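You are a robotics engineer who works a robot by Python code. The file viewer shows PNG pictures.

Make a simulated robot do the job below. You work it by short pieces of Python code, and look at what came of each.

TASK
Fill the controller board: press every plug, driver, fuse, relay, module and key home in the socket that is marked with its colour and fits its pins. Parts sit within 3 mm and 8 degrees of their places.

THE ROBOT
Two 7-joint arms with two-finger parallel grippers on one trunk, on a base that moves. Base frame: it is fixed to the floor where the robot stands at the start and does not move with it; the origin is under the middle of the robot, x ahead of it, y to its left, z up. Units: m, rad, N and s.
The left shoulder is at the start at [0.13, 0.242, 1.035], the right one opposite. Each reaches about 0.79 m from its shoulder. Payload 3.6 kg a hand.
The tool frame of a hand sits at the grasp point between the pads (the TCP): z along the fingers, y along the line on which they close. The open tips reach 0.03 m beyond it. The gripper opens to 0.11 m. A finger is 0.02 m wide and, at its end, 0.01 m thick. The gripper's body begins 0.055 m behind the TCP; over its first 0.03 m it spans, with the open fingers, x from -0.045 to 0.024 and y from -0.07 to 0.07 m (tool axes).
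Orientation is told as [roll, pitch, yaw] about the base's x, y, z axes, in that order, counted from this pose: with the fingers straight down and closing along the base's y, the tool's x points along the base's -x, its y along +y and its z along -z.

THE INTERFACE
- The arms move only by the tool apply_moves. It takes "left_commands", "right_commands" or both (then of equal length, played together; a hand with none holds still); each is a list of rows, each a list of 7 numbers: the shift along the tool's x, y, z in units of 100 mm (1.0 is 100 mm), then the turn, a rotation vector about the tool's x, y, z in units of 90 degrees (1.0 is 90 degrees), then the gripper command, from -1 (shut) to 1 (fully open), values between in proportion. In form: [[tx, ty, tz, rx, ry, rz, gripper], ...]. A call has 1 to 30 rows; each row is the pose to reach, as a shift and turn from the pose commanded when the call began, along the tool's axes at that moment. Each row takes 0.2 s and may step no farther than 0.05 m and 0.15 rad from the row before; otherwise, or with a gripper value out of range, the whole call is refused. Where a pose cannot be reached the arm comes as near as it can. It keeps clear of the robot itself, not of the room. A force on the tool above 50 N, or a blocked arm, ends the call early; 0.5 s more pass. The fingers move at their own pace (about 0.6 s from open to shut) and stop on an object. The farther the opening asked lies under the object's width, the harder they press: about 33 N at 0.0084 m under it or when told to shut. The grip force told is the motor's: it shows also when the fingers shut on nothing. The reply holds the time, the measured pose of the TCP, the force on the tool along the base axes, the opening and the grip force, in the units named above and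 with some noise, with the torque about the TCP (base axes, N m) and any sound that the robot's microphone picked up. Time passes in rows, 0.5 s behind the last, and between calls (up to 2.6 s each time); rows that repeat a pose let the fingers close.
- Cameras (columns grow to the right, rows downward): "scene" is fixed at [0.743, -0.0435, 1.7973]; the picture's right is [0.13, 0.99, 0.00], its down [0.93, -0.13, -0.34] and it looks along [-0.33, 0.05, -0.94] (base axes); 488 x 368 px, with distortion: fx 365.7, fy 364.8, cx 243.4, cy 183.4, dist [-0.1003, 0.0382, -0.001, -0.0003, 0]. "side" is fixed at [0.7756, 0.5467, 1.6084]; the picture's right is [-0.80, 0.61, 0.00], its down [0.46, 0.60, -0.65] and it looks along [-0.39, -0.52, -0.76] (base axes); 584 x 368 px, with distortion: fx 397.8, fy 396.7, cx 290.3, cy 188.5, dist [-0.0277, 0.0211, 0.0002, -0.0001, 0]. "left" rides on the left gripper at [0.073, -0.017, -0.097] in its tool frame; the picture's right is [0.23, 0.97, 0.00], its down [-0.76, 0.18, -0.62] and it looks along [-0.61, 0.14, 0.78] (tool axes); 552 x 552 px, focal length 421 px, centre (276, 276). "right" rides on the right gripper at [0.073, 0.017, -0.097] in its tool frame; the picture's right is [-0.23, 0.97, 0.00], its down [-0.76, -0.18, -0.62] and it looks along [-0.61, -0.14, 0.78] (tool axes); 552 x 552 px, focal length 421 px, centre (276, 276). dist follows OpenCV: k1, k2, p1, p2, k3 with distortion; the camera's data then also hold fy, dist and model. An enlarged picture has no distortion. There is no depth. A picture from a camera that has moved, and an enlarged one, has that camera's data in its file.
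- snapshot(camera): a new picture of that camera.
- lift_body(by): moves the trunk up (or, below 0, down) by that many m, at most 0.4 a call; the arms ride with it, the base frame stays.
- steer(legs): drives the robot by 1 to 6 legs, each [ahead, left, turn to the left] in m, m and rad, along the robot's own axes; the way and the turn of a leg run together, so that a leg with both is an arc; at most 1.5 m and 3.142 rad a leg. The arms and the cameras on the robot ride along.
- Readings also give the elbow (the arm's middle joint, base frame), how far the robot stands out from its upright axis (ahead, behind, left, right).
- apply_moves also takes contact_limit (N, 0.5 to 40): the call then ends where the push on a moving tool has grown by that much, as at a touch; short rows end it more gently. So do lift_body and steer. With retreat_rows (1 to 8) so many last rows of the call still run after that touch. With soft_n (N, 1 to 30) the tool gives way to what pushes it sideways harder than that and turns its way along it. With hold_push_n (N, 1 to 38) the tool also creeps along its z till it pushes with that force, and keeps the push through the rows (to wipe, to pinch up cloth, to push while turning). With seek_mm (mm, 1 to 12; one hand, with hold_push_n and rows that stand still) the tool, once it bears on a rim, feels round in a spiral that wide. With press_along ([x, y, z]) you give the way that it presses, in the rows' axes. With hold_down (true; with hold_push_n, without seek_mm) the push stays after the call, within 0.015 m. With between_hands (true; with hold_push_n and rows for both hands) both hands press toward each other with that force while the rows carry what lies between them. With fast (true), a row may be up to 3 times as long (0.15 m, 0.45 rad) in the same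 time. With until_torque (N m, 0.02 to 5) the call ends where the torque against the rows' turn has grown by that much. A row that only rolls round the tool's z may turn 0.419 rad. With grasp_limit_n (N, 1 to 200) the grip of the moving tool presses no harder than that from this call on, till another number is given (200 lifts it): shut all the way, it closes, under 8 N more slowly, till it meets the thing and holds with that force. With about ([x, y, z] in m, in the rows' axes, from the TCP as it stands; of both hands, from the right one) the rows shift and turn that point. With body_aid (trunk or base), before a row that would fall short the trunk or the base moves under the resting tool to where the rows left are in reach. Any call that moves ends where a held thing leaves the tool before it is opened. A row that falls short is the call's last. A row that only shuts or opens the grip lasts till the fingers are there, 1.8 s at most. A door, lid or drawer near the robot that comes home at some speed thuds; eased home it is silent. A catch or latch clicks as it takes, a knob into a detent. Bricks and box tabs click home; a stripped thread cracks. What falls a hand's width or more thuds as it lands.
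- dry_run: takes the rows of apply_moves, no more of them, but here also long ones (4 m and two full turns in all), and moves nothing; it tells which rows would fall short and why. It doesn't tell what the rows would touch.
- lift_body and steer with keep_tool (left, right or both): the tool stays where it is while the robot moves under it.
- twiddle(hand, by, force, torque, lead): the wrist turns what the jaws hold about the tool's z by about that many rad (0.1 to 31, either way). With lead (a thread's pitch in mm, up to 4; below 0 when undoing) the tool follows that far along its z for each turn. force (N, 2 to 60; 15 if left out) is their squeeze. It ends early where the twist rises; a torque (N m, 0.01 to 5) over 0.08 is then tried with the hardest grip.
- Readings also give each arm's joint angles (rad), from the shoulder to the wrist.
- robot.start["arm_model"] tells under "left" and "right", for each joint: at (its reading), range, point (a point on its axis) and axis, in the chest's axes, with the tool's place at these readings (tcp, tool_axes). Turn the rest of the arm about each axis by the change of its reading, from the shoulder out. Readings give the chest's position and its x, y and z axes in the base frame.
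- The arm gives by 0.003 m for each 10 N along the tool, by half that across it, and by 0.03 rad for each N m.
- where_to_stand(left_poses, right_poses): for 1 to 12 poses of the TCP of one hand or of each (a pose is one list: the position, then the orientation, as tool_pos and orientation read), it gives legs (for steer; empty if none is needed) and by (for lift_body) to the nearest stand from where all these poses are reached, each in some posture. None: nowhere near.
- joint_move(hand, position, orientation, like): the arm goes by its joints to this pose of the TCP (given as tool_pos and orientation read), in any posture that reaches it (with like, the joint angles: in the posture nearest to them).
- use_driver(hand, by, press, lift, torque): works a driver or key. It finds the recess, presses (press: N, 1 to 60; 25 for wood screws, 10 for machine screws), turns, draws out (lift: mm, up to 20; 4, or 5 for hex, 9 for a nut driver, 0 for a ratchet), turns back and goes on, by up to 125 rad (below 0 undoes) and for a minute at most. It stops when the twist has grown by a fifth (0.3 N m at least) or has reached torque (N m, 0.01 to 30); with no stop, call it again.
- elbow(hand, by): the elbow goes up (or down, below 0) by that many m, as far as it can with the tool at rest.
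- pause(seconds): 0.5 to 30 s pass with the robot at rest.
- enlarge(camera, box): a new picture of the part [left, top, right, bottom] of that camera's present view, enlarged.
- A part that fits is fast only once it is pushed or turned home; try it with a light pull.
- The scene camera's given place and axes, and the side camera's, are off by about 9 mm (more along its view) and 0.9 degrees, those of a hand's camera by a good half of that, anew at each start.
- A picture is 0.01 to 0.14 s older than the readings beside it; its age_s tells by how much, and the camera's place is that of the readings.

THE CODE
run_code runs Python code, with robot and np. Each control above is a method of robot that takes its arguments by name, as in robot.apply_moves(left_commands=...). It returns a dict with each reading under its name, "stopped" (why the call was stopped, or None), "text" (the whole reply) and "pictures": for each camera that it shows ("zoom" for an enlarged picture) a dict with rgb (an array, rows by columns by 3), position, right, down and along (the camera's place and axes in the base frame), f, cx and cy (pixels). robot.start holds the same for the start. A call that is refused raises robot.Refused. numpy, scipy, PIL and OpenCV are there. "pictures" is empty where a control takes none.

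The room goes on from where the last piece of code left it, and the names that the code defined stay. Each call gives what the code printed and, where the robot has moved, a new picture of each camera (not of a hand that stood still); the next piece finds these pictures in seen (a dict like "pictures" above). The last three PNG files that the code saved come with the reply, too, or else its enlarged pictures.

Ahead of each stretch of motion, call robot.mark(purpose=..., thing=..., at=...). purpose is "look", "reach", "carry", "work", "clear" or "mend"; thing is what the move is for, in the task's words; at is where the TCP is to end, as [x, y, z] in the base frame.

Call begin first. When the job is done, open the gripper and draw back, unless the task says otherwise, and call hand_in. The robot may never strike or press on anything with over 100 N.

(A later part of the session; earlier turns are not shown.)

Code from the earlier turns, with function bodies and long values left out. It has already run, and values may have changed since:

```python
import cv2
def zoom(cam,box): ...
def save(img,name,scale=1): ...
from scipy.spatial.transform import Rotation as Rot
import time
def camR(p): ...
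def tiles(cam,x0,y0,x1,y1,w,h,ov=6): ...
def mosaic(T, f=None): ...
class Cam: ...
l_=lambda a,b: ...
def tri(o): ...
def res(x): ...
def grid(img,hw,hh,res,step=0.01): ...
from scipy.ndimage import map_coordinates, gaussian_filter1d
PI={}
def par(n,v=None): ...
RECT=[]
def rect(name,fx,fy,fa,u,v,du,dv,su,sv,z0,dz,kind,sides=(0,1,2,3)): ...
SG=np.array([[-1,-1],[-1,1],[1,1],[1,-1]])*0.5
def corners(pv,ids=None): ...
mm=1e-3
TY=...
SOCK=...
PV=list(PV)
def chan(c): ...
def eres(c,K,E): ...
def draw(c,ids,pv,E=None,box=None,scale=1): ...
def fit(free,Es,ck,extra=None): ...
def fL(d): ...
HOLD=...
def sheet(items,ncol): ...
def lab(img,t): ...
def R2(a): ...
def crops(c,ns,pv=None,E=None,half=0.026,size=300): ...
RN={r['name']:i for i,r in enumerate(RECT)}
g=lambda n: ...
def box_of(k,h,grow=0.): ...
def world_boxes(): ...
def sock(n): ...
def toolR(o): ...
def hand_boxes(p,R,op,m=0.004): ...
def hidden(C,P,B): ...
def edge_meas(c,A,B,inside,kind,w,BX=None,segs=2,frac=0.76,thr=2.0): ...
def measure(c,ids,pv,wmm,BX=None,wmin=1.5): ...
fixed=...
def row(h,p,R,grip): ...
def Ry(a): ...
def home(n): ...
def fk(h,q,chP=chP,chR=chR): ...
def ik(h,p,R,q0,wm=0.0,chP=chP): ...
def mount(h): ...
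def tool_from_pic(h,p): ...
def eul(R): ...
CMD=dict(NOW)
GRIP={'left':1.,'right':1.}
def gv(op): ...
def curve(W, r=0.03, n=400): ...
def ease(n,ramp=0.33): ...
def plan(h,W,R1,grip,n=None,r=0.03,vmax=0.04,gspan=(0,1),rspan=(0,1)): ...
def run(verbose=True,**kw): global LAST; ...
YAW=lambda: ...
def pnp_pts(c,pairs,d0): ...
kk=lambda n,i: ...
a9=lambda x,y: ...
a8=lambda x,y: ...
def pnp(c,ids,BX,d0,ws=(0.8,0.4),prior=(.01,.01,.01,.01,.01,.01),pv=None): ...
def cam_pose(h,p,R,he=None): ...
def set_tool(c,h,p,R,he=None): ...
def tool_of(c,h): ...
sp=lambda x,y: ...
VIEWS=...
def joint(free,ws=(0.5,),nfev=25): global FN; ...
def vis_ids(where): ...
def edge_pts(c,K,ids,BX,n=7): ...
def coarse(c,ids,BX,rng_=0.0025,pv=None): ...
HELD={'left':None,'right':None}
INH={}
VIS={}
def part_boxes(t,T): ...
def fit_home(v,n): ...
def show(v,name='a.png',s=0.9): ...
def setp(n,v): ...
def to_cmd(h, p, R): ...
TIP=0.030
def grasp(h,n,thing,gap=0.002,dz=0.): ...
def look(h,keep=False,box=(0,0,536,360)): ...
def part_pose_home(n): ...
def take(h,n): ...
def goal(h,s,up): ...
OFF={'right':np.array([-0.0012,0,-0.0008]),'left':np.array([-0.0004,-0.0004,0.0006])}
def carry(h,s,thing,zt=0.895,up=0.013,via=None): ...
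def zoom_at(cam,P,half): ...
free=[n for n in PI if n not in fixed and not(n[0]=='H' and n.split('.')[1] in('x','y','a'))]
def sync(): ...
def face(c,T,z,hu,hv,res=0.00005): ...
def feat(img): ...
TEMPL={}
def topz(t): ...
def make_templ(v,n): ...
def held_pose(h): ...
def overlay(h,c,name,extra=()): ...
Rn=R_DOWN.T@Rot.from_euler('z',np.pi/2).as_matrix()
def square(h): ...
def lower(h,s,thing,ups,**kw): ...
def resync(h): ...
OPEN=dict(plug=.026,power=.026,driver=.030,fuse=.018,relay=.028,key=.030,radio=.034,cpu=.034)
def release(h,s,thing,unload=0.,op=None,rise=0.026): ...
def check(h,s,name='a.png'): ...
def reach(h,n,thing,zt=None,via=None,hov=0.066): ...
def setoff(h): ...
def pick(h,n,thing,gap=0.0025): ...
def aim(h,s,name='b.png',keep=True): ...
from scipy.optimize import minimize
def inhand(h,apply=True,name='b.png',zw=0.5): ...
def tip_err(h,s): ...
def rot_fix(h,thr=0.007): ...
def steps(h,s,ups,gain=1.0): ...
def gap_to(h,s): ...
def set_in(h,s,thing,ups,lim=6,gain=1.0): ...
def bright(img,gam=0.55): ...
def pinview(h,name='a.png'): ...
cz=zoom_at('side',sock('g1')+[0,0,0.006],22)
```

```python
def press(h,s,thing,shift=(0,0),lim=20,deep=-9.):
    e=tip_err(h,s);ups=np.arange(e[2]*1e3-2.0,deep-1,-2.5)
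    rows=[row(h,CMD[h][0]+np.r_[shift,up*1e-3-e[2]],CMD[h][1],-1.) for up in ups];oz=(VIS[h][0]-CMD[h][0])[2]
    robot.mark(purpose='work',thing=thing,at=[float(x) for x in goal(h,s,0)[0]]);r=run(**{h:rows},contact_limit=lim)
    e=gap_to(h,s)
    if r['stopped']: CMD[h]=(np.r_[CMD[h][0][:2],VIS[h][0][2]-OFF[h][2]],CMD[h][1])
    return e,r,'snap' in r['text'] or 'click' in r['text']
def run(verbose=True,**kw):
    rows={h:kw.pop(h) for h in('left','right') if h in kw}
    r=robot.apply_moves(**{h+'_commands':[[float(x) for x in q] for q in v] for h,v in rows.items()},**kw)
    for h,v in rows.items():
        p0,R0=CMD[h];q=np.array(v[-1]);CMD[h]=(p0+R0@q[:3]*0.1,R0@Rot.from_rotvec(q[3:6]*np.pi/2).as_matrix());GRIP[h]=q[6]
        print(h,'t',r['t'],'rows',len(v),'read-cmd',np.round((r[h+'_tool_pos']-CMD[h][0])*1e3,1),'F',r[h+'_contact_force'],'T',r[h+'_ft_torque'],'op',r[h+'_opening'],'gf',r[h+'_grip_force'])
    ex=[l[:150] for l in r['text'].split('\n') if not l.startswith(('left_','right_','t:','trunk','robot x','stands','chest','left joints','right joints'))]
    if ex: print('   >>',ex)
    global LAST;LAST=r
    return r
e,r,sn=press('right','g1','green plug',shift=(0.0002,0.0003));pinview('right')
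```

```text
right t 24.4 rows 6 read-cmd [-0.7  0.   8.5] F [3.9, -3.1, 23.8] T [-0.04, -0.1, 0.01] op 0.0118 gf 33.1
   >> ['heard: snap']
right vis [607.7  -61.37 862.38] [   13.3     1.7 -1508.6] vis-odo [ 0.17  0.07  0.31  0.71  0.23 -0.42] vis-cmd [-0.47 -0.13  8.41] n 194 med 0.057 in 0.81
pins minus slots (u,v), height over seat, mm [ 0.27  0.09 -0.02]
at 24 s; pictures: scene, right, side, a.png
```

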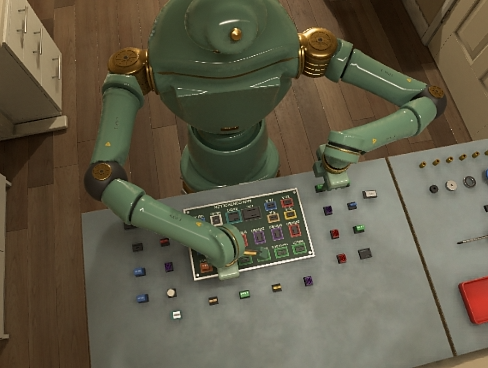

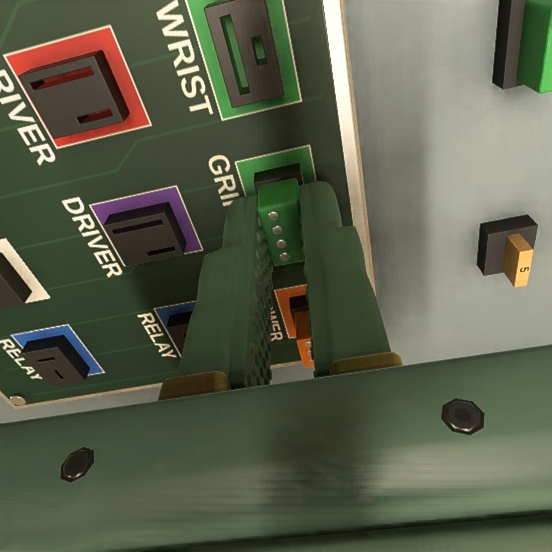

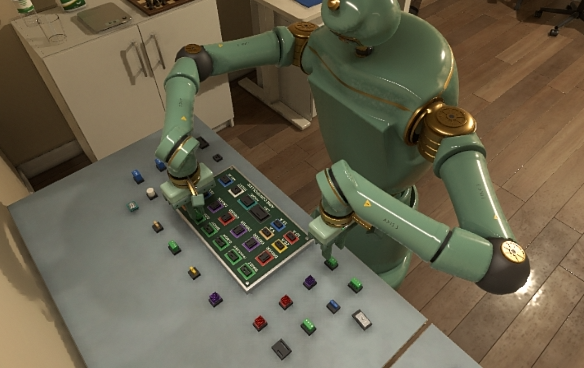

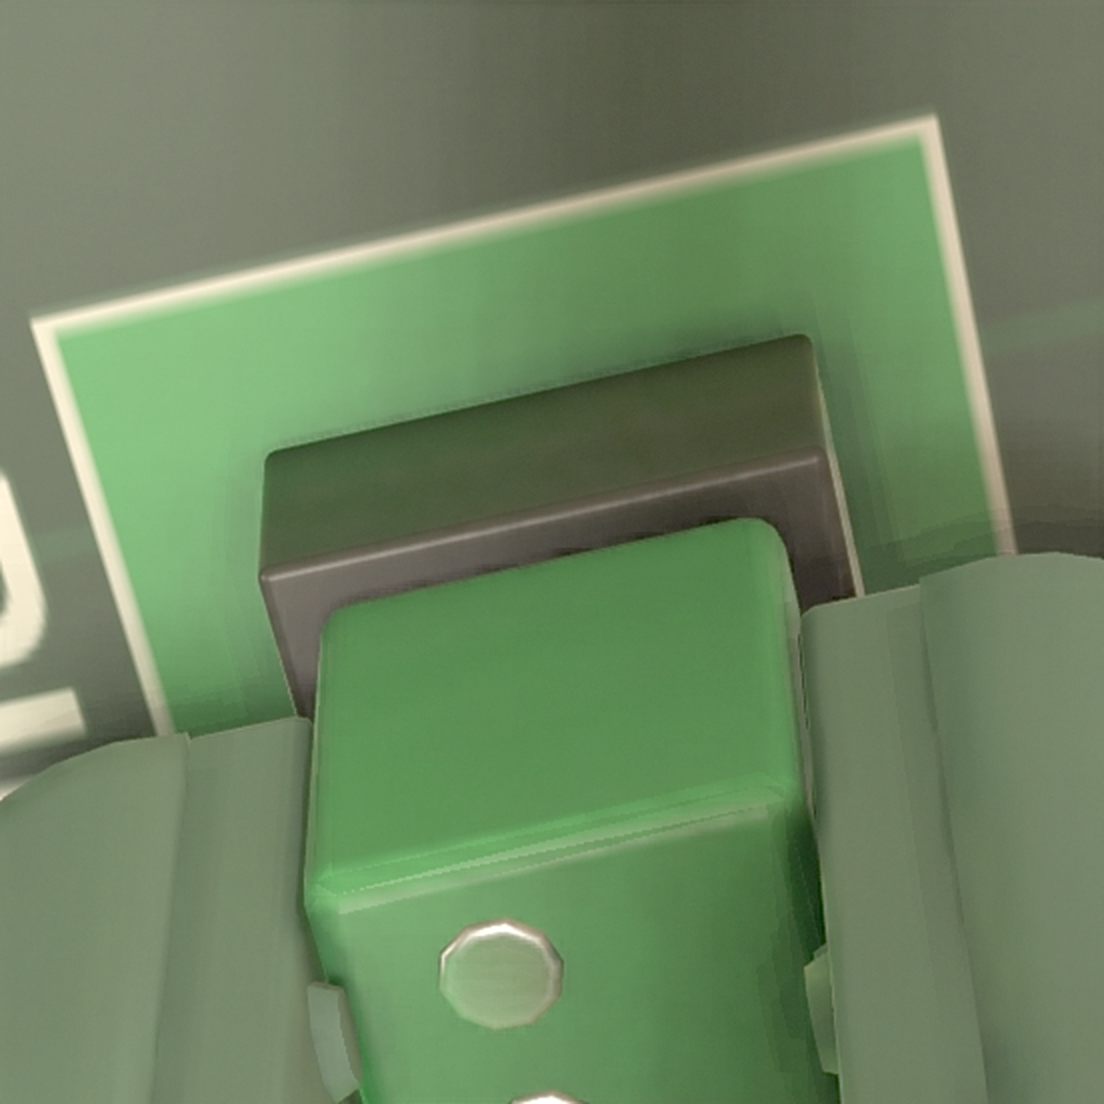

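```python
vS=look('right',keep=True)
t0=time.time();joint(free,(0.35,),12);sync();print(time.time()-t0)
e=gap_to('right','g1')
c=pinview('right');img=draw(Cam(dict(rgb=bright(c.rgb),f=c.f,cx=c.cx,cy=c.cy,position=c.C),R=c.R,C=c.C),[RN['g1:top'],RN['g1:patch']],PV,None,None,2)
p,Q=held_pose('right');P=np.c_[SG[:,0]*0.013,SG[:,1]*0.023,[0]*4]@Q.T+p;cv2.polylines(img,[np.round(((c.proj(P)+.5)*2-.5)*16).astype(np.int32)],True,(255,0,0),1,cv2.LINE_AA,4);save(img,'a.png')
print({n:round(PV[i]*1e3,2) for n,i in PI.items() if n.split('.')[0] in('plug','power','driver','relay') })
print({n:(round(g(n+'.u')*1e3,2),round(g(n+'.v')*1e3,2)) for n in SOCK})
```

```text
right vis [607.7  -61.38 862.38] [   13.4     1.7 -1508.5] vis-odo [ 0.16  0.07  0.3   0.75  0.16 -0.4 ] vis-cmd [-0.47 -0.13  8.4 ] n 193 med 0.056 in 0.82
notch right 0.11 [-0.7867  0.7789]
notch right 0.11 [-0.5197 -0.1005]
notch left 0.11 [0.5337 1.0428]
notch left 0.11 [-0.0842 -1.2187]
notch right 0.03 [ 0.85   -0.0802]
notch right 0.03 [-0.0693 -0.1561]
notch left 0.03 [-1.3602  0.292 ]
notch left 0.03 [ 0.5333 -0.3986]
right rep [-0.14  0.57 -1.14  0.45  0.26 -0.11] 570 0.38
right rd [ 0.29 -0.42 -0.28 -0.74 -0.97  0.16] 570 0.38
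left rep [-0.75 -0.14  0.55 -0.34 -1.07  0.68] 165 0.23
left rd [-0.42  0.34  0.29  0.21 -0.45 -1.91] 165 0.23
right rep [-0.6   1.07 -0.29 -0.12 -0.81  0.52] 58 0.24
right rd [-0.52 -0.87 -0.31 -1.41  0.19  1.2 ] 58 0.24
left rep [-0.29 -0.01 -0.68  1.11 -0.46 -0.4 ] 104 0.32
left rd [ 0.65 -0.92  0.17  0.21 -0.77 -0.45] 104 0.32
right rep [ 1.03  1.01 -0.62  0.17 -0.3  -0.14] 158 0.31
right rd [ 0.52 -0.75  1.07 -0.6   0.4  -1.98] 158 0.31
right rep [ 0.42  0.93 -0.15  0.8  -0.45  1.12] 37 0.27
right rd [-1.18 -0.52  1.09 -2.05 -0.65 -1.74] 37 0.27
right rep [ 0.01  0.14 -0.2   0.32 -0.59 -0.54] 63 0.35
right rd [ 0.34 -0.61  0.41  0.5   0.1   0.05] 63 0.35
right rep [-0.62  0.72  0.49  1.74  1.42  0.91] 236 0.3
right rd [ 1.24 -0.88 -0.97 -1.13  1.   -0.06] 236 0.3
right rep [-0.05  0.4   0.72  0.48  0.14 -0.9 ] 183 0.31
right rd [ 0.02 -0.09 -0.14 -1.06 -0.77  0.43] 183 0.31
HE {'right': array([-0.004 , -0.    ,  0.0011, -0.0028, -0.0013,  0.0051]), 'left': array([-0.0047,  0.0019,  0.0068,  0.0013, -0.0017, -0.0098])} FN [0.0101 0.0041 0.0297] [ 0.0194  0.0085  0.0018 -0.0003  0.0116 -0.0094] [ 0.0017 -0.0107  0.0155  0.0051  0.0012 -0.0038]
{'bx': 532.1, 'by': 5.6, 'ba': 58.61, 'bz': 819.73, 'sh': 7.71, 'hz': 808.38, 'hh': -8.55, 'g5.v': 127.96, 'power.v': -128.25}
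35.60246992111206
right vis [607.52 -61.29 862.36] [   13.7     0.9 -1508.5] vis-odo [-0.02  0.16  0.28 -0.07 -0.19 -0.4 ] vis-cmd [-0.65 -0.04  8.38] n 194 med 0.025 in 0.88
pins minus slots (u,v), height over seat, mm [ 0.21  0.11 -0.09]
{'relay.pu': 29.29, 'relay.pv': 35.18, 'relay.tu': 18.7, 'relay.tv': 25.47, 'relay.s0du': 0.0, 'relay.s0dv': -5.28, 'relay.s0su': 1.79, 'relay.s0sv': 6.81, 'relay.s1du': 0.0, 'relay.s1dv': 5.73, 'relay.s1su': 8.82, 'relay.s1sv': 1.86, 'driver.pu': 33.59, 'driver.pv': 28.58, 'driver.tu': 23.15, 'driver.tv': 18.32, 'driver.s0du': 4.05, 'driver.s0dv': -5.93, 'driver.s0su': 10.94, 'driver.s0sv': 2.31, 'driver.s1du': 0.0, 'driver.s1dv': 5.7, 'driver.s1su': 18.88, 'driver.s1sv': 2.36, 'plug.pu': 26.44, 'plug.pv': 36.01, 'plug.tu': 15.69, 'plug.tv': 25.45, 'plug.s0du': -2.91, 'plug.s0dv': 0.0, 'plug.s0su': 3.12, 'plug.s0sv': 20.03, 'plug.s1du': 3.75, 'plug.s1dv': 0.0, 'plug.s1su': 3.04, 'plug.s1sv': 7.17, 'power.pu': 26.3, 'power.pv': 31.32, 'power.tu': 15.78, 'power.tv': 20.23, 'power.s0du': -2.85, 'power.s0dv': 0.0, 'power.s0su': 2.96, 'power.s0sv': 14.52, 'power.s1du': 3.75, 'power.s1dv': 0.0, 'power.s1su': 2.72, 'power.s1sv': 6.82, 'power.u': 71.61, 'power.v': -128.25, 'power.hu': 19.92, 'power.hv': 21.58, 'power.bu': 13.1, 'power.bv': 17.04, 'power.bh': 15.94, 'plug.hu': 19.95, 'plug.hv': 26.83, 'plug.bu': 12.82, 'plug.bv': 22.42, 'plug.bh': 15.87, 'relay.hu': 19.95, 'relay.hv': 25.99, 'relay.bu': 15.36, 'relay.bv': 21.37, 'relay.bh': 21.88, 'driver.hu': 24.31, 'driver.hv': 20.05, 'driver.bu': 16.0, 'driver.bv': 13.92, 'driver.bh': 16.16, 'driver.cu': 20.35, 'driver.cv': 15.82, 'driver.ch': 4.05}
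{'relay1': (-50.24, -127.94), 'key': (-50.15, -79.03), 'radio': (-50.19, -30.07), 'cpu': (-50.2, 19.9), 'f15': (-62.26, 78.03), 'f10': (-62.17, 126.01), 'f5': (-26.15, 78.01), 'f20': (-26.17, 126.04), 'relay2': (19.7, -127.99), 'd1': (19.68, -72.0), 'd2': (19.68, -21.96), 'd3': (19.75, 28.0), 'd4': (19.84, 78.01), 'd5': (19.86, 128.1), 'power': (71.61, -128.25), 'g1': (71.73, -72.03), 'g2': (71.74, -22.0), 'g3': (71.79, 27.94), 'g4': (71.83, 77.91), 'g5': (71.85, 127.96)}
at 24 s; pictures: a.png
```

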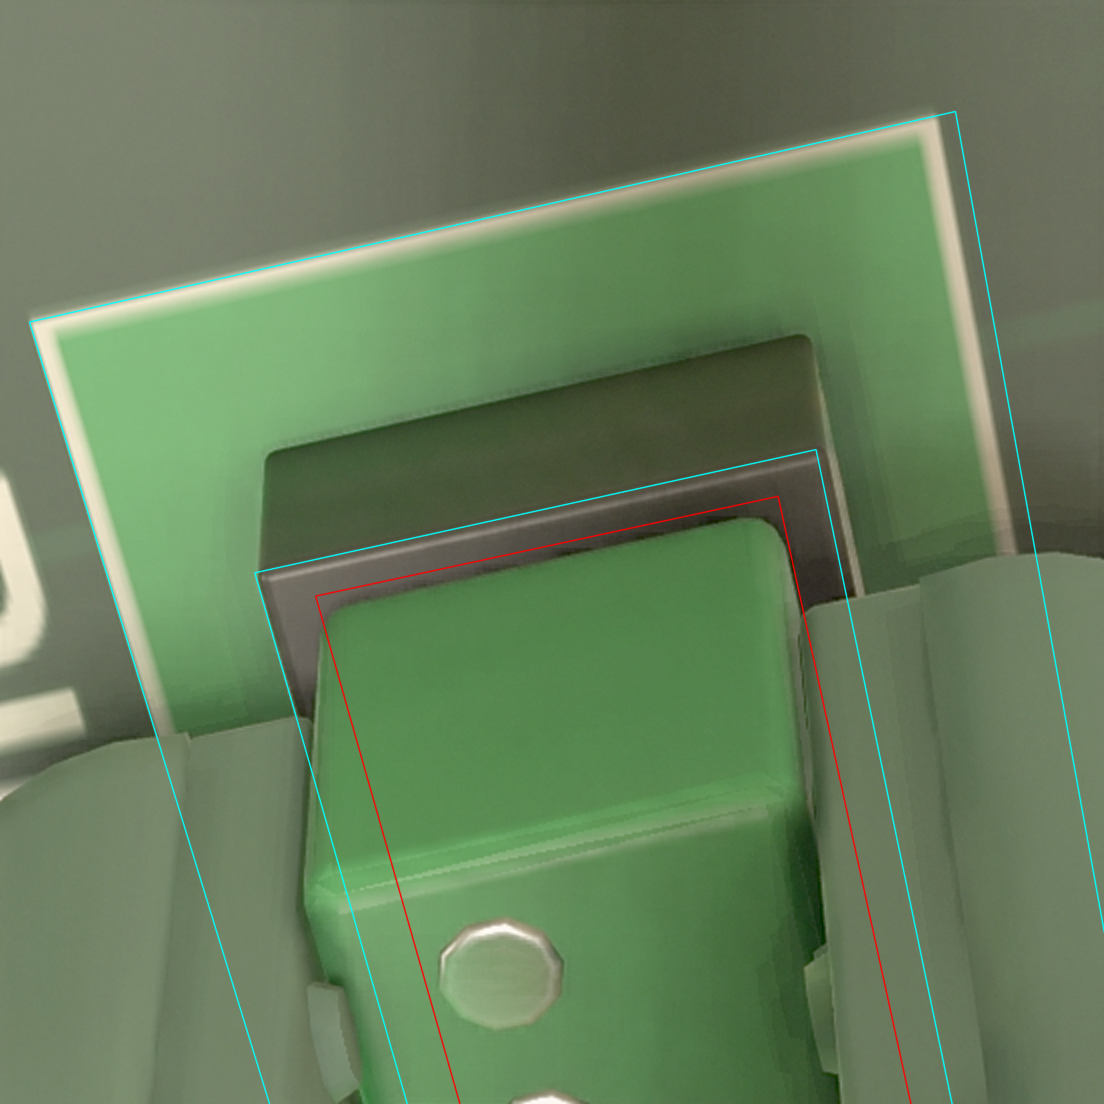

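```python
GRID=dict(relay1=(-50,-128),key=(-50,-79),radio=(-50,-30),cpu=(-50,20),f15=(-62,78),f10=(-62,126),f5=(-26,78),f20=(-26,126),relay2=(20,-128),d1=(20,-72),d2=(20,-22),d3=(20,28),d4=(20,78),d5=(20,128),power=(72,-128),g1=(72,-72),g2=(72,-22),g3=(72,28),g4=(72,78),g5=(72,128))
for n,(u,v) in GRID.items():
    t=SOCK[n][0];setp(n+'.u',(u-0.25)*mm);setp(n+'.v',v*mm);fixed+=[n+'.u',n+'.v']
    r_=RECT[RN[n+':patch']];r_['idx'][5:9]=[par(n+'.pdu',0),par(n+'.pdv',0),par(n+'.ppu',g(t+'.pu')-0.0002),par(n+'.ppv',g(t+'.pv')-0.0002)]
    rect(n+':sfoot','bx','by','ba',n+'.u',n+'.v','0','0',t+'.tu',t+'.tv','bz','0','dark' if t!='cpu' else 'any');RN[n+':sfoot']=len(RECT)-1
fixed+=[t+k for t in TY for k in('.pu','.pv')];ALL=list(range(len(RECT)))
KIND=np.array([dict(any=0,bright=1,dark=2)[r_['kind']] for r_ in RECT])
_eres=eres
def eres(c,K,E):
    r=_eres(c,K,E)
    return r*np.where(KIND[E[:,0].astype(int)]==1,0.5 if c.C[2]<1.3 else 0.25,1)
free=[n for n in PI if n not in fixed and not(n[0]=='H' and n.split('.')[1] in('x','y','a'))]
t0=time.time();joint(free,(0.7,0.35),12);sync();print(time.time()-t0)
e=gap_to('right','g1')
c=pinview('right');img=draw(Cam(dict(rgb=bright(c.rgb),f=c.f,cx=c.cx,cy=c.cy,position=c.C),R=c.R,C=c.C),[RN['g1:top'],RN['g1:patch'],RN['g1:sfoot']],PV,None,None,2)
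p,Q=held_pose('right');P=np.c_[SG[:,0]*0.013,SG[:,1]*0.023,[0]*4]@Q.T+p;cv2.polylines(img,[np.round(((c.proj(P)+.5)*2-.5)*16).astype(np.int32)],True,(255,0,0),1,cv2.LINE_AA,4);save(img,'a.png')
print({n:round(PV[i]*1e3,2) for n,i in PI.items() if n.split('.')[0] in('plug','power','driver','relay') })
```

```text
notch right 0.11 [-0.6972  1.0211]
notch right 0.11 [-0.3154 -0.3561]
notch left 0.11 [1.0453 0.8373]
notch left 0.11 [-0.0087 -0.963 ]
notch right 0.03 [0.6345 0.0796]
notch right 0.03 [-0.1989 -0.167 ]
notch left 0.03 [-1.5092  0.1533]
notch left 0.03 [ 0.3439 -0.3685]
right rep [-0.01  0.68 -1.31  0.56 -0.01  0.15] 630 0.27
right rd [ 0.42 -0.31 -0.44 -0.63 -1.24  0.42] 630 0.27
left rep [-0.79 -0.3   0.36 -0.32  0.3   1.  ] 166 0.24
left rd [-0.46  0.18  0.1   0.22  0.91 -1.59] 166 0.24
right rep [-0.51  1.15 -0.3  -0.03 -0.76  0.64] 58 0.25
right rd [-0.43 -0.79 -0.32 -1.32  0.24  1.33] 58 0.25
left rep [-0.3  -0.08 -0.38 -0.32 -0.35 -0.62] 107 0.31
left rd [ 0.64 -0.99  0.47 -1.22 -0.67 -0.67] 107 0.31
right rep [ 0.94  0.95 -0.66  0.67 -0.12 -0.52] 188 0.27
right rd [ 0.44 -0.82  1.04 -0.11  0.58 -2.35] 188 0.27
right rep [ 0.46  1.07 -0.08  0.5  -0.53  1.21] 37 0.27
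right rd [-1.14 -0.39  1.15 -2.35 -0.73 -1.65] 37 0.27
right rep [ 0.01  0.29 -0.2   0.43 -0.72 -0.24] 63 0.33
right rd [ 0.33 -0.46  0.41  0.61 -0.02  0.35] 63 0.33
right rep [-0.67  0.65  0.51  1.61  1.62  0.63] 273 0.3
right rd [ 1.19 -0.96 -0.95 -1.26  1.21 -0.34] 273 0.3
right rep [-0.12  0.31  0.73  0.49  0.01 -1.17] 217 0.23
right rd [-0.06 -0.18 -0.12 -1.06 -0.9   0.16] 217 0.23
HE {'right': array([-0.0037, -0.0008,  0.0011, -0.0027, -0.0013,  0.0051]), 'left': array([-0.006 ,  0.0004,  0.006 ,  0.0016, -0.0019, -0.0099])} FN [0.01   0.0041 0.0297] [ 0.0194  0.0084  0.0017 -0.0003  0.0116 -0.0088] [ 0.0013 -0.0107  0.0154  0.0049  0.0007 -0.003 ]
{'bx': 532.1, 'by': 5.46, 'ba': 58.39, 'bz': 819.88, 'sh': 7.76, 'hz': 808.53, 'hh': -8.55, 'g5.v': 128.0, 'power.v': -128.0}
94.23635125160217
right vis [607.44 -61.38 862.37] [   13.8     0.9 -1508.8] vis-odo [-0.09  0.07  0.3  -0.06 -0.32 -0.64] vis-cmd [-0.72 -0.13  8.4 ] n 229 med 0.02 in 0.93
pins minus slots (u,v), height over seat, mm [ 0.14  0.16 -0.28]
{'relay.pu': 29.29, 'relay.pv': 35.18, 'relay.tu': 18.72, 'relay.tv': 24.7, 'relay.s0du': 0.0, 'relay.s0dv': -5.04, 'relay.s0su': 1.78, 'relay.s0sv': 6.78, 'relay.s1du': 0.0, 'relay.s1dv': 5.94, 'relay.s1su': 8.8, 'relay.s1sv': 1.85, 'driver.pu': 33.59, 'driver.pv': 28.58, 'driver.tu': 23.19, 'driver.tv': 18.5, 'driver.s0du': 4.02, 'driver.s0dv': -5.82, 'driver.s0su': 10.93, 'driver.s0sv': 2.3, 'driver.s1du': 0.0, 'driver.s1dv': 5.79, 'driver.s1su': 18.88, 'driver.s1sv': 2.35, 'plug.pu': 26.44, 'plug.pv': 36.01, 'plug.tu': 15.68, 'plug.tv': 25.39, 'plug.s0du': -2.93, 'plug.s0dv': 0.0, 'plug.s0su': 3.13, 'plug.s0sv': 20.02, 'plug.s1du': 3.72, 'plug.s1dv': 0.0, 'plug.s1su': 3.04, 'plug.s1sv': 7.1, 'power.pu': 26.3, 'power.pv': 31.32, 'power.tu': 15.67, 'power.tv':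 20.17, 'power.s0du': -3.05, 'power.s0dv': 0.0, 'power.s0su': 2.93, 'power.s0sv': 14.63, 'power.s1du': 3.54, 'power.s1dv': 0.0, 'power.s1su': 2.71, 'power.s1sv': 6.86, 'power.u': 71.75, 'power.v': -128.0, 'power.hu': 19.92, 'power.hv': 21.56, 'power.bu': 13.03, 'power.bv': 17.07, 'power.bh': 15.88, 'plug.hu': 19.91, 'plug.hv': 26.77, 'plug.bu': 12.77, 'plug.bv': 22.49, 'plug.bh': 15.88, 'relay.hu': 19.93, 'relay.hv': 25.97, 'relay.bu': 15.34, 'relay.bv': 21.34, 'relay.bh': 21.86, 'driver.hu': 24.26, 'driver.hv': 19.9, 'driver.bu': 16.0, 'driver.bv': 13.92, 'driver.bh': 16.29, 'driver.cu': 20.34, 'driver.cv': 15.96, 'driver.ch': 4.12, 'power.pdu': -0.36, 'power.pdv': 0.25, 'power.ppu': 26.04, 'power.ppv': 30.58}
at 24 s; pictures: a.png
```

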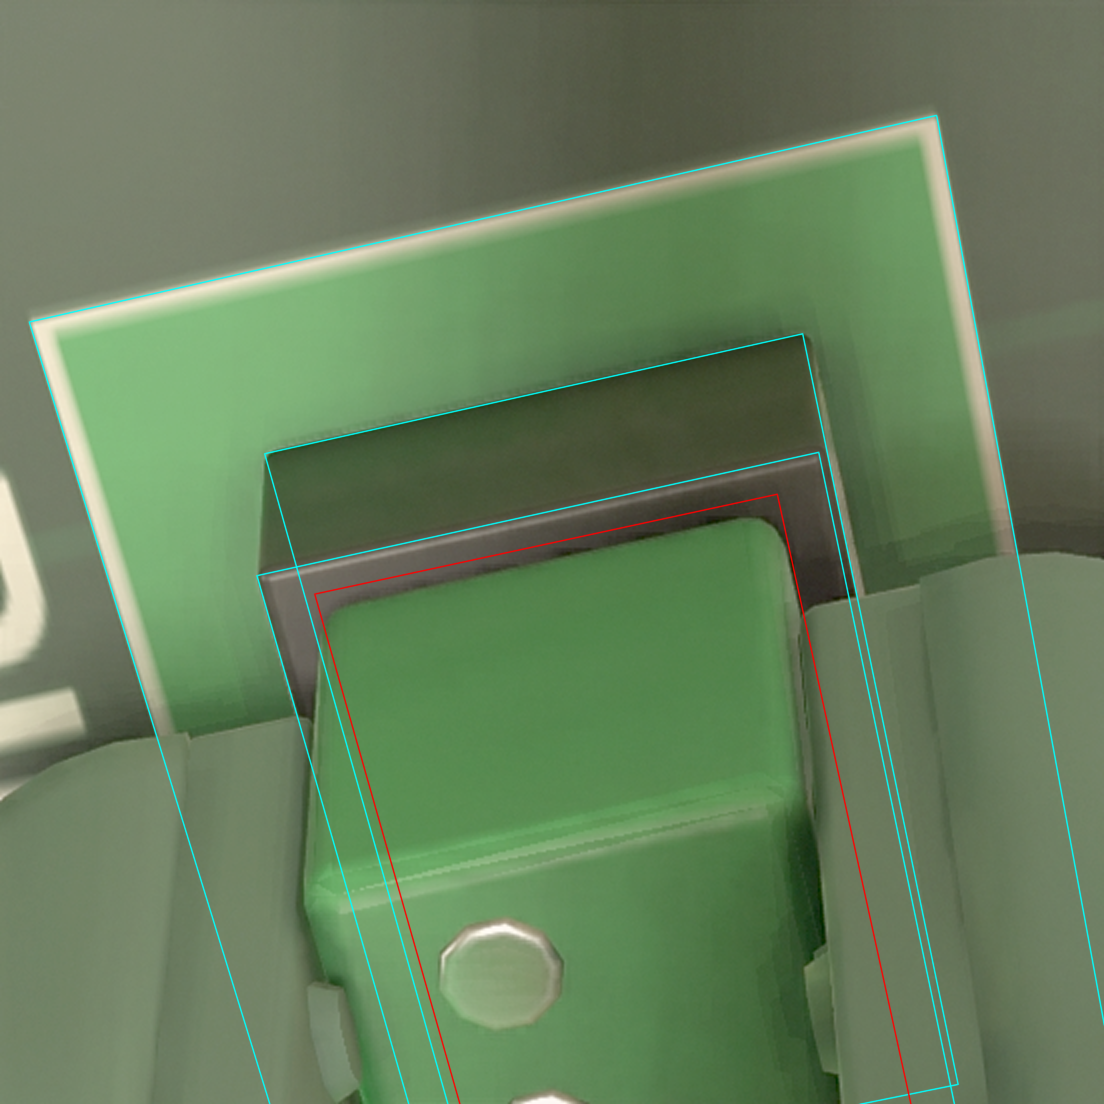

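```python
def let_go(h,s,thing,name='a.png',**k):
    F=LAST[h+'_contact_force'][2];r=release(h,s,thing,unload=0.00039*F if F>4 else 0.,**k);v=check(h,s,name);setoff(h);return v
def reach(h,n,thing,zt=None,via=None,hov=0.064,keep=True):
    p=home(n)+[0,0,hov+(0.006 if HOLD[n][0]=='relay' else 0)];pc=p-OFF[h];p0=CMD[h][0];Rc=Ry(g(n+'.a')-np.pi/2)@VIS[h][1].T@CMD[h][1]
    zt=(zt-OFF[h][2]) if zt else max(p0[2]+0.006,pc[2]+0.015);d=(pc-p0)*[1,1,0]
    W=[np.r_[(p0+0.15*d)[:2],zt]]+([np.r_[via,zt]] if via is not None else [])+[np.r_[pc[:2],zt],pc]
    rr=[(0.03,0.03)]+([(0.05,0.05)] if via is not None else [])+[(0.04,max(zt-pc[2]-0.005,0.004))]
    rows=plan(h,W,Rc,gv(OPEN[HOLD[n][0]]),r=rr,vmax=0.036,gspan=(0.3,1));rows=soft_end(rows)
    robot.mark(purpose='reach',thing=thing,at=[float(x) for x in p]);r=run(**{h:rows})
    v=look(h,keep=keep);make_templ(v,n);return v
def soft_end(rows):
    # one more row at the end, so that the hand glides in
    a,b=np.array(rows[-2]),np.array(rows[-1]);m=a+0.7*(b-a);m[6]=b[6];return rows[:-1]+[list(m),list(b)]
let_go('right','g1','green plug')
v=reach('right','Hg_b','green plug');show(v,'b.png',0.6)
```

```text
right t 26.0 rows 5 read-cmd [-0.2  0.9 -2.4] F [0.6, 0.6, 0.0] T [0.02, 0.0, -0.03] op 0.0256 gf 0.0
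right vis [606.82 -60.6  886.65] [   -1.      2.1 -1508.6] vis-odo [-0.52  0.01 -0.14  0.15  0.06 -0.7 ] vis-cmd [-1.35  0.65 -2.6 ] n 286 med 0.019 in 0.92
right t 28.1 rows 7 read-cmd [-2.4  0.3 -4.2] F [0.9, -0.7, 0.2] T [0.02, 0.0, -0.03] op 0.0256 gf 0.0
right vis [693.39 -28.05 872.12] [   -0.3     1.4 -1507.9] vis-odo [-0.27 -0.32  0.82 -0.27  0.55  0.21] vis-cmd [-2.08 -0.79 -3.01] n 112 med 0.035 in 0.86
at 28 s; pictures: scene, right, side, a.png, b.png
```

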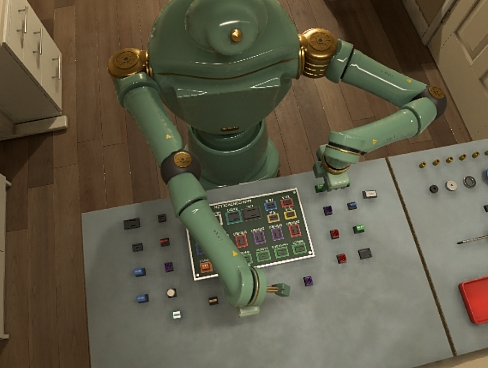

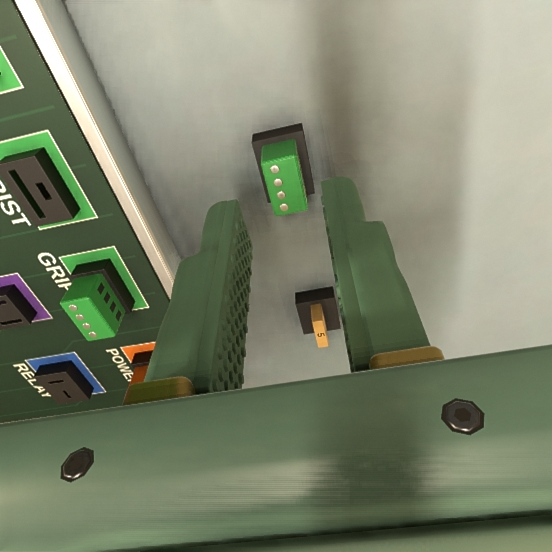

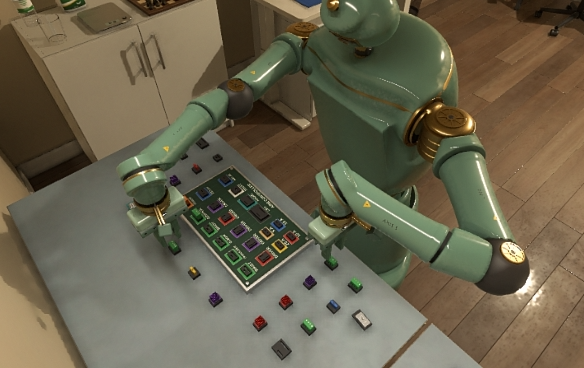

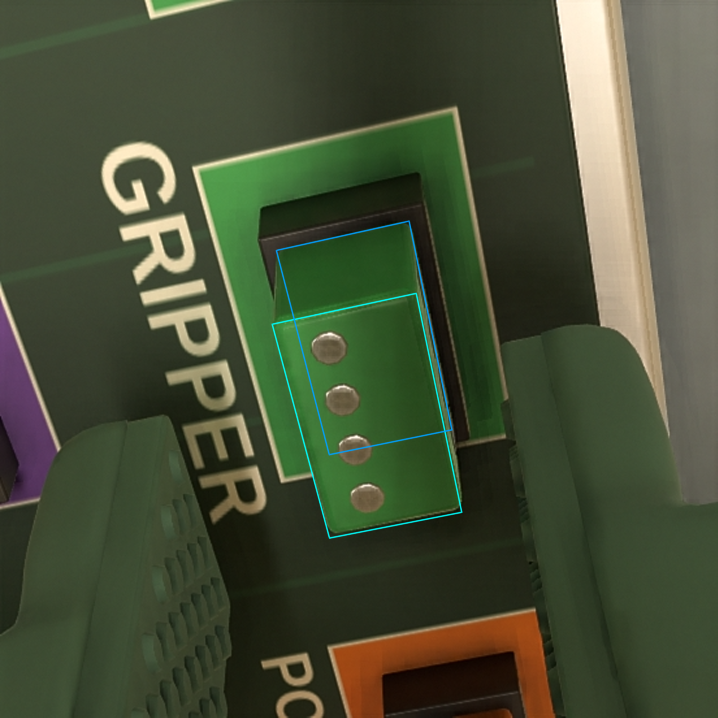

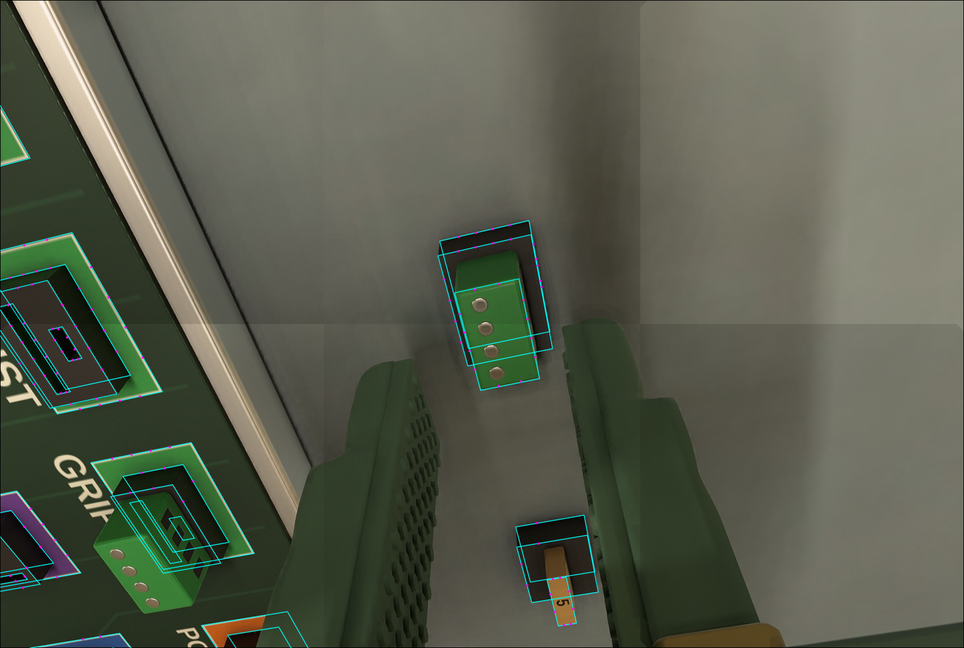

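```python
def grasp(h,n,thing,gap=0.0025,dz=0.):
    p=home(n)+[0,0,TIP+gap+dz];off=VIS[h][0]-CMD[h][0];off[2]=0.5*(off[2]+OFF[h][2]);pc=p-off;OFF[h]=off
    rv=Rot.from_matrix(Ry(g(n+'.a')-np.pi/2)@VIS[h][1].T).as_rotvec();Rc=Rot.from_rotvec(rv*0.6).as_matrix()@CMD[h][1]
    rows=plan(h,[pc+[0,0,0.022],pc],Rc,GRIP[h],n=5,r=0.01,rspan=(0,0.5));rows.append(rows[-1][:6]+[-1.])
    robot.mark(purpose='reach',thing=thing,at=[float(x) for x in p]);return run(**{h:rows})
def carry(h,s,thing,clear=0.8445,up=0.012,via=None):
    p,R=goal(h,s,up);off=OFF[h].copy();off[2]=(VIS[h][0]-CMD[h][0])[2];pc=p-off;p0=CMD[h][0]
    rv=Rot.from_matrix(R@VIS[h][1].T).as_rotvec();Rc=Rot.from_rotvec(np.where(abs(rv)>0.012,rv,0.5*rv)).as_matrix()@CMD[h][1]
    zt=max(clear+0.007+0.007+INH[h][0][2],p[2]+0.014)-off[2]
    W=[np.r_[p0[:2],zt]]+([np.r_[via,zt]] if via is not None else [])+[np.r_[pc[:2],zt],pc]
    dist=np.linalg.norm((pc-p0)[:2]);rr=[(zt-p0[2]-0.03,min(0.03,dist*0.25))]+([(0.05,0.05)] if via is not None else [])+[(min(0.022,dist*.25),max(zt-pc[2]-0.008,0.004))]
    rows=soft_end(plan(h,W,Rc,-1.,r=rr,vmax=0.034,rspan=(0.2,0.9)))
    robot.mark(purpose='carry',thing=thing,at=[float(x) for x in p]);return run(**{h:rows})
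def aim(h,s,name='b.png',keep=True):
    v=look(h,keep=keep);x=inhand(h,name=name,zw=0.75);square(h);e=Rot.from_euler('z',g('ba')).as_matrix().T@tip_err(h,s);setoff(h)
    print('in hand',np.round(INH[h][0]*1e3,2),'pins minus slots',np.round(e*1e3,2));return v,e
def poise(h,s,thing,up=7.8,gain=0.9):
    u0=tip_err(h,s)[2]*1e3;rows=steps(h,s,[u0+(up-u0)*f for f in (0.4,0.8,1)],gain)
    robot.mark(purpose='carry',thing=thing,at=[float(x) for x in goal(h,s,up*1e-3)[0]]);r=run(**{h:rows},contact_limit=6);return gap_to(h,s),r
ok,v=pick('right','Hg_b','green plug')
if ok:
    r=carry('right','g2','green plug',clear=0.829);v,e=aim('right','g2')
```

```text
right t 30.2 rows 6 read-cmd [-4.5  1.2 -2.7] F [0.9, -0.3, 0.3] T [0.02, 0.0, 0.02] op 0.0119 gf 32.8
right vis [693.1  -25.48 841.88] [    0.5    -1.1 -1512.7] vis-odo [ 0.62 -0.03  0.22 -0.12  0.21  0.19] vis-cmd [-3.1   0.34 -1.96] n 41 med 0.021 in 0.98
in hand [-1.15  0.   33.35]
grasp ok True off target mm [-1.02  1.13  0.85]
right t 32.0 rows 8 read-cmd [-0.9  0.9 -2.6] F [0.7, 1.0, 0.1] T [-0.02, -0.01, 0.02] op 0.0118 gf 33.0
right vis [605.96  -9.89 873.3 ] [    0.2     0.7 -1514. ] vis-odo [-0.08  0.1   0.29  0.93  0.64 -0.2 ] vis-cmd [-1.06  0.49 -1.65] n 258 med 0.038 in 0.9
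in-hand shift du,dv mm, yaw mrad, along view mm [0.04 0.13 0.94 1.52] corr 0.8
in hand [-0.28  0.   32.22] pins minus slots [ 1.1   2.12 13.45]
at 32 s; pictures: scene, right, side, b.png
```

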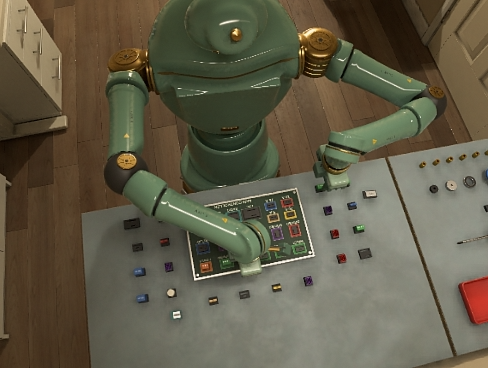

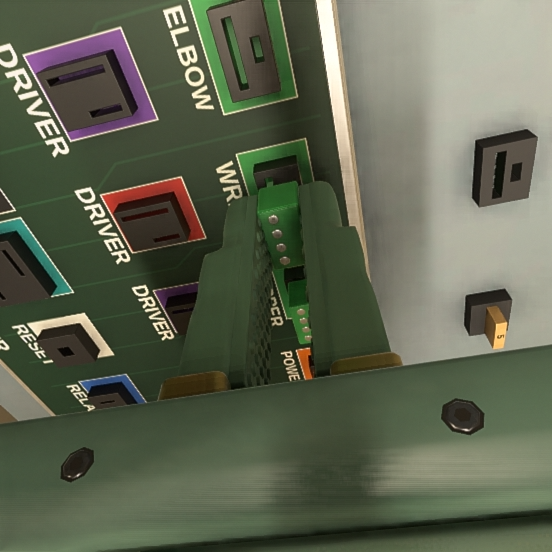

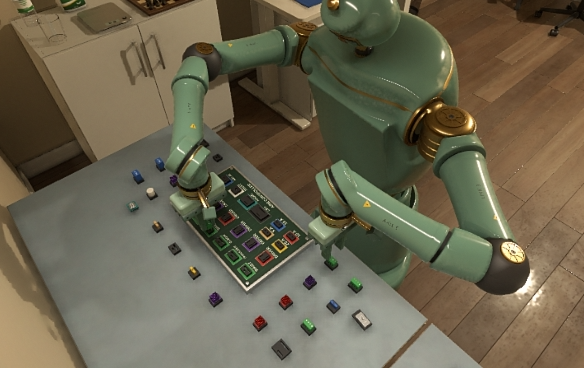

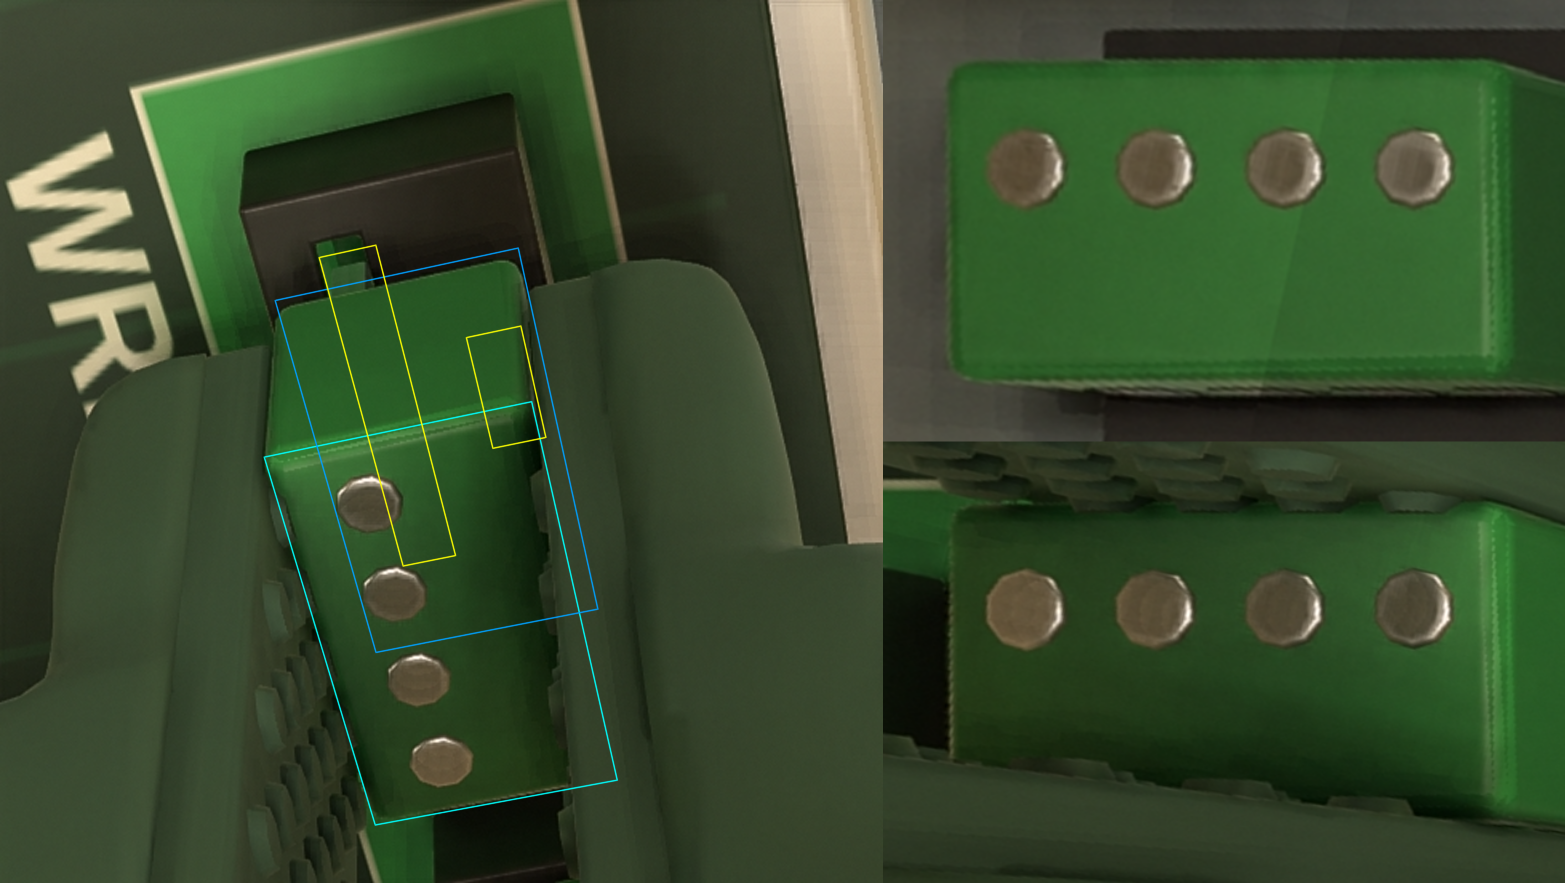

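```python
def low_edge(c,T,t,v0=None,w=0.0012):
    zb,vb=(g('driver.ch')-0.0016,g('driver.cv')/2) if t=='driver' else (0.,g(t+'.bv')/2);v0=vb if v0 is None else v0
    hu=dict(key=0.001,fuse=0.0012).get(t,g(t+'.bu')*0.3);u,v=np.mgrid[-hu:hu:0.0001,v0-0.002:v0+0.002:0.00002]
    uv=c.proj(np.stack([u,v,np.full_like(u,zb)],-1)@T[1].T+T[0]).astype(np.float32);pr=np.median(cv2.remap(chan(c),uv[...,0],uv[...,1],cv2.INTER_LINEAR),0)
    m=np.linalg.norm(gaussian_filter1d(np.sqrt(pr+5),4,axis=0,order=1),axis=1)*(abs(v[0]-v0)<w);return v[0,np.argmax(m)],zb
def make_templ(v,n):
    t=HOLD[n][0];hu,hv=g(t+'.bu')/2+0.0025,g(t+'.bv')/2+0.0025
    TEMPL[n]=(face(v['c'],part_pose_home(n),topz(t),hu,hv)[0],hu,hv);LOW[n]=low_edge(v['c'],part_pose_home(n),t,w=0.0009)[0];print('template low edge',round(LOW[n]*1e3,2))
LOW={}
def inhand(h,apply=True,name='b.png',zs=0.5,tilt=True):
    n=HELD[h];t=HOLD[n][0];T0,hu,hv=TEMPL[n];A=feat(T0)
    Z=zoom(h,[215,140,355,280] if h=='right' else [197,140,337,280]) if t not in('cpu','radio') else zoom(h,[190,110,380,300] if h=='right' else [172,110,362,300])
    c=Cam(Z);set_tool(c,h,*VIS[h]);p,Q=held_pose(h);tz=topz(t)
    u,v=np.mgrid[-hu:hu:0.00005,-hv:hv:0.00005];mask=(abs(u)<g(t+'.bu')/2-(0.0022 if t!='fuse' else 0.0009))&(abs(v)<g(t+'.bv')/2+0.0006)
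    if t=='key': mask=(np.hypot(u,v)<0.0098)&(abs(u)<0.007)
    if t in('cpu','radio'): mask=(abs(u)<g(t+'.cu')/2-0.001)&(abs(v-g(t+'.cdv'))<g(t+'.cv')/2+0.0005)
    top=p+Q@[0,0,tz];ray=c.C-top;ray/=ray[2]
    # leave out what the fingers hide
    P=np.stack([u,v,np.full_like(u,tz)],-1)[::6,::6]@Q.T+p;hb=hand_boxes(*VIS[h],LAST[h+'_opening']+0.0013,0.)[:2]
    hid=hidden(c.C,P.reshape(-1,3),hb).reshape(P.shape[:2]).astype(np.uint8);hid=cv2.dilate(cv2.resize(hid,u.shape[::-1],interpolation=cv2.INTER_NEAREST),np.ones((21,1),np.uint8));mask&=hid==0
    def TT(x,pit):
        Qn=Q@Rot.from_euler('z',x[2]).as_matrix()@Rot.from_euler('x',pit).as_matrix();return top+Q@[x[0],x[1],0]+ray*x[3]-Qn@[0,0,tz],Qn
    def sc(x,pit):
        B=feat(face(c,TT(x,pit),tz,hu,hv)[0]);return np.corrcoef(A[mask],B[mask])[0,1]
    B=feat(face(c,(p,Q),tz,hu,hv)[0]);best=max(((np.corrcoef(A[mask],np.roll(B,(-i,-j),(0,1))[mask])[0,1]-1e-4*(i*i*3+j*j*.3),i,j) for i in range(-8,9,2) for j in range(-30,31,2)))
    y=np.array([best[1]*0.05,best[2]*0.05,0.,0.]);S_=np.array([1e-3,1e-3,0.05,4e-3]);pit=0.
    for it in range(3 if tilt else 1):
        y=minimize(lambda x:-sc(x*S_,pit)+0.3*x[2]**2+0.002*(x[3]*4/zs)**2,y,method='Nelder-Mead',options=dict(xatol=0.01,fatol=2e-4,initial_simplex=np.vstack([y,y+np.eye(4)*0.06]))).x;x=y*S_
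        vb,zb=low_edge(c,TT(x,pit),t,LOW[n])
        if tilt and it<2: pit+=(vb-LOW[n])/((tz-zb)*1.0+ (LOW[n])*0.5)
    print('in-hand shift du,dv mm, yaw mrad, along view mm',np.round(x*1e3,2),'tilt mrad',round(pit*1e3,1),'low-edge rest',round((vb-LOW[n])*1e3,2),'corr',round(sc(x,pit),2))
    if apply:
        q,Qn=TT(x*[1,1,0,1],pit);INH[h]=(VIS[h][1].T@(q-VIS[h][0]),VIS[h][1].T@Qn)
    overlay(h,c,name,[T0,face(c,held_pose(h),tz,hu,hv)[0]]);return x
def square(h): INH[h]=(INH[h][0]*[1,0,1],INH[h][1])
vT=[v for v in VIEWS if v['where']['Hg_b']=='home'][-1];make_templ(vT,'Hg_b')
INH['right']=(np.array([-0.00115,0,0.03335]),Rn)
x=inhand('right');square('right');print(INH['right'][0],tip_err('right','g2'))
```

```text
template low edge 11.0
in-hand shift du,dv mm, yaw mrad, along view mm [0.03 0.14 1.39 0.71] tilt mrad -11.2 low-edge rest 0.0 corr 0.8
[-0.0007  0.      0.0326] [0.001  0.0017 0.013 ]
at 32 s; pictures: b.png
```

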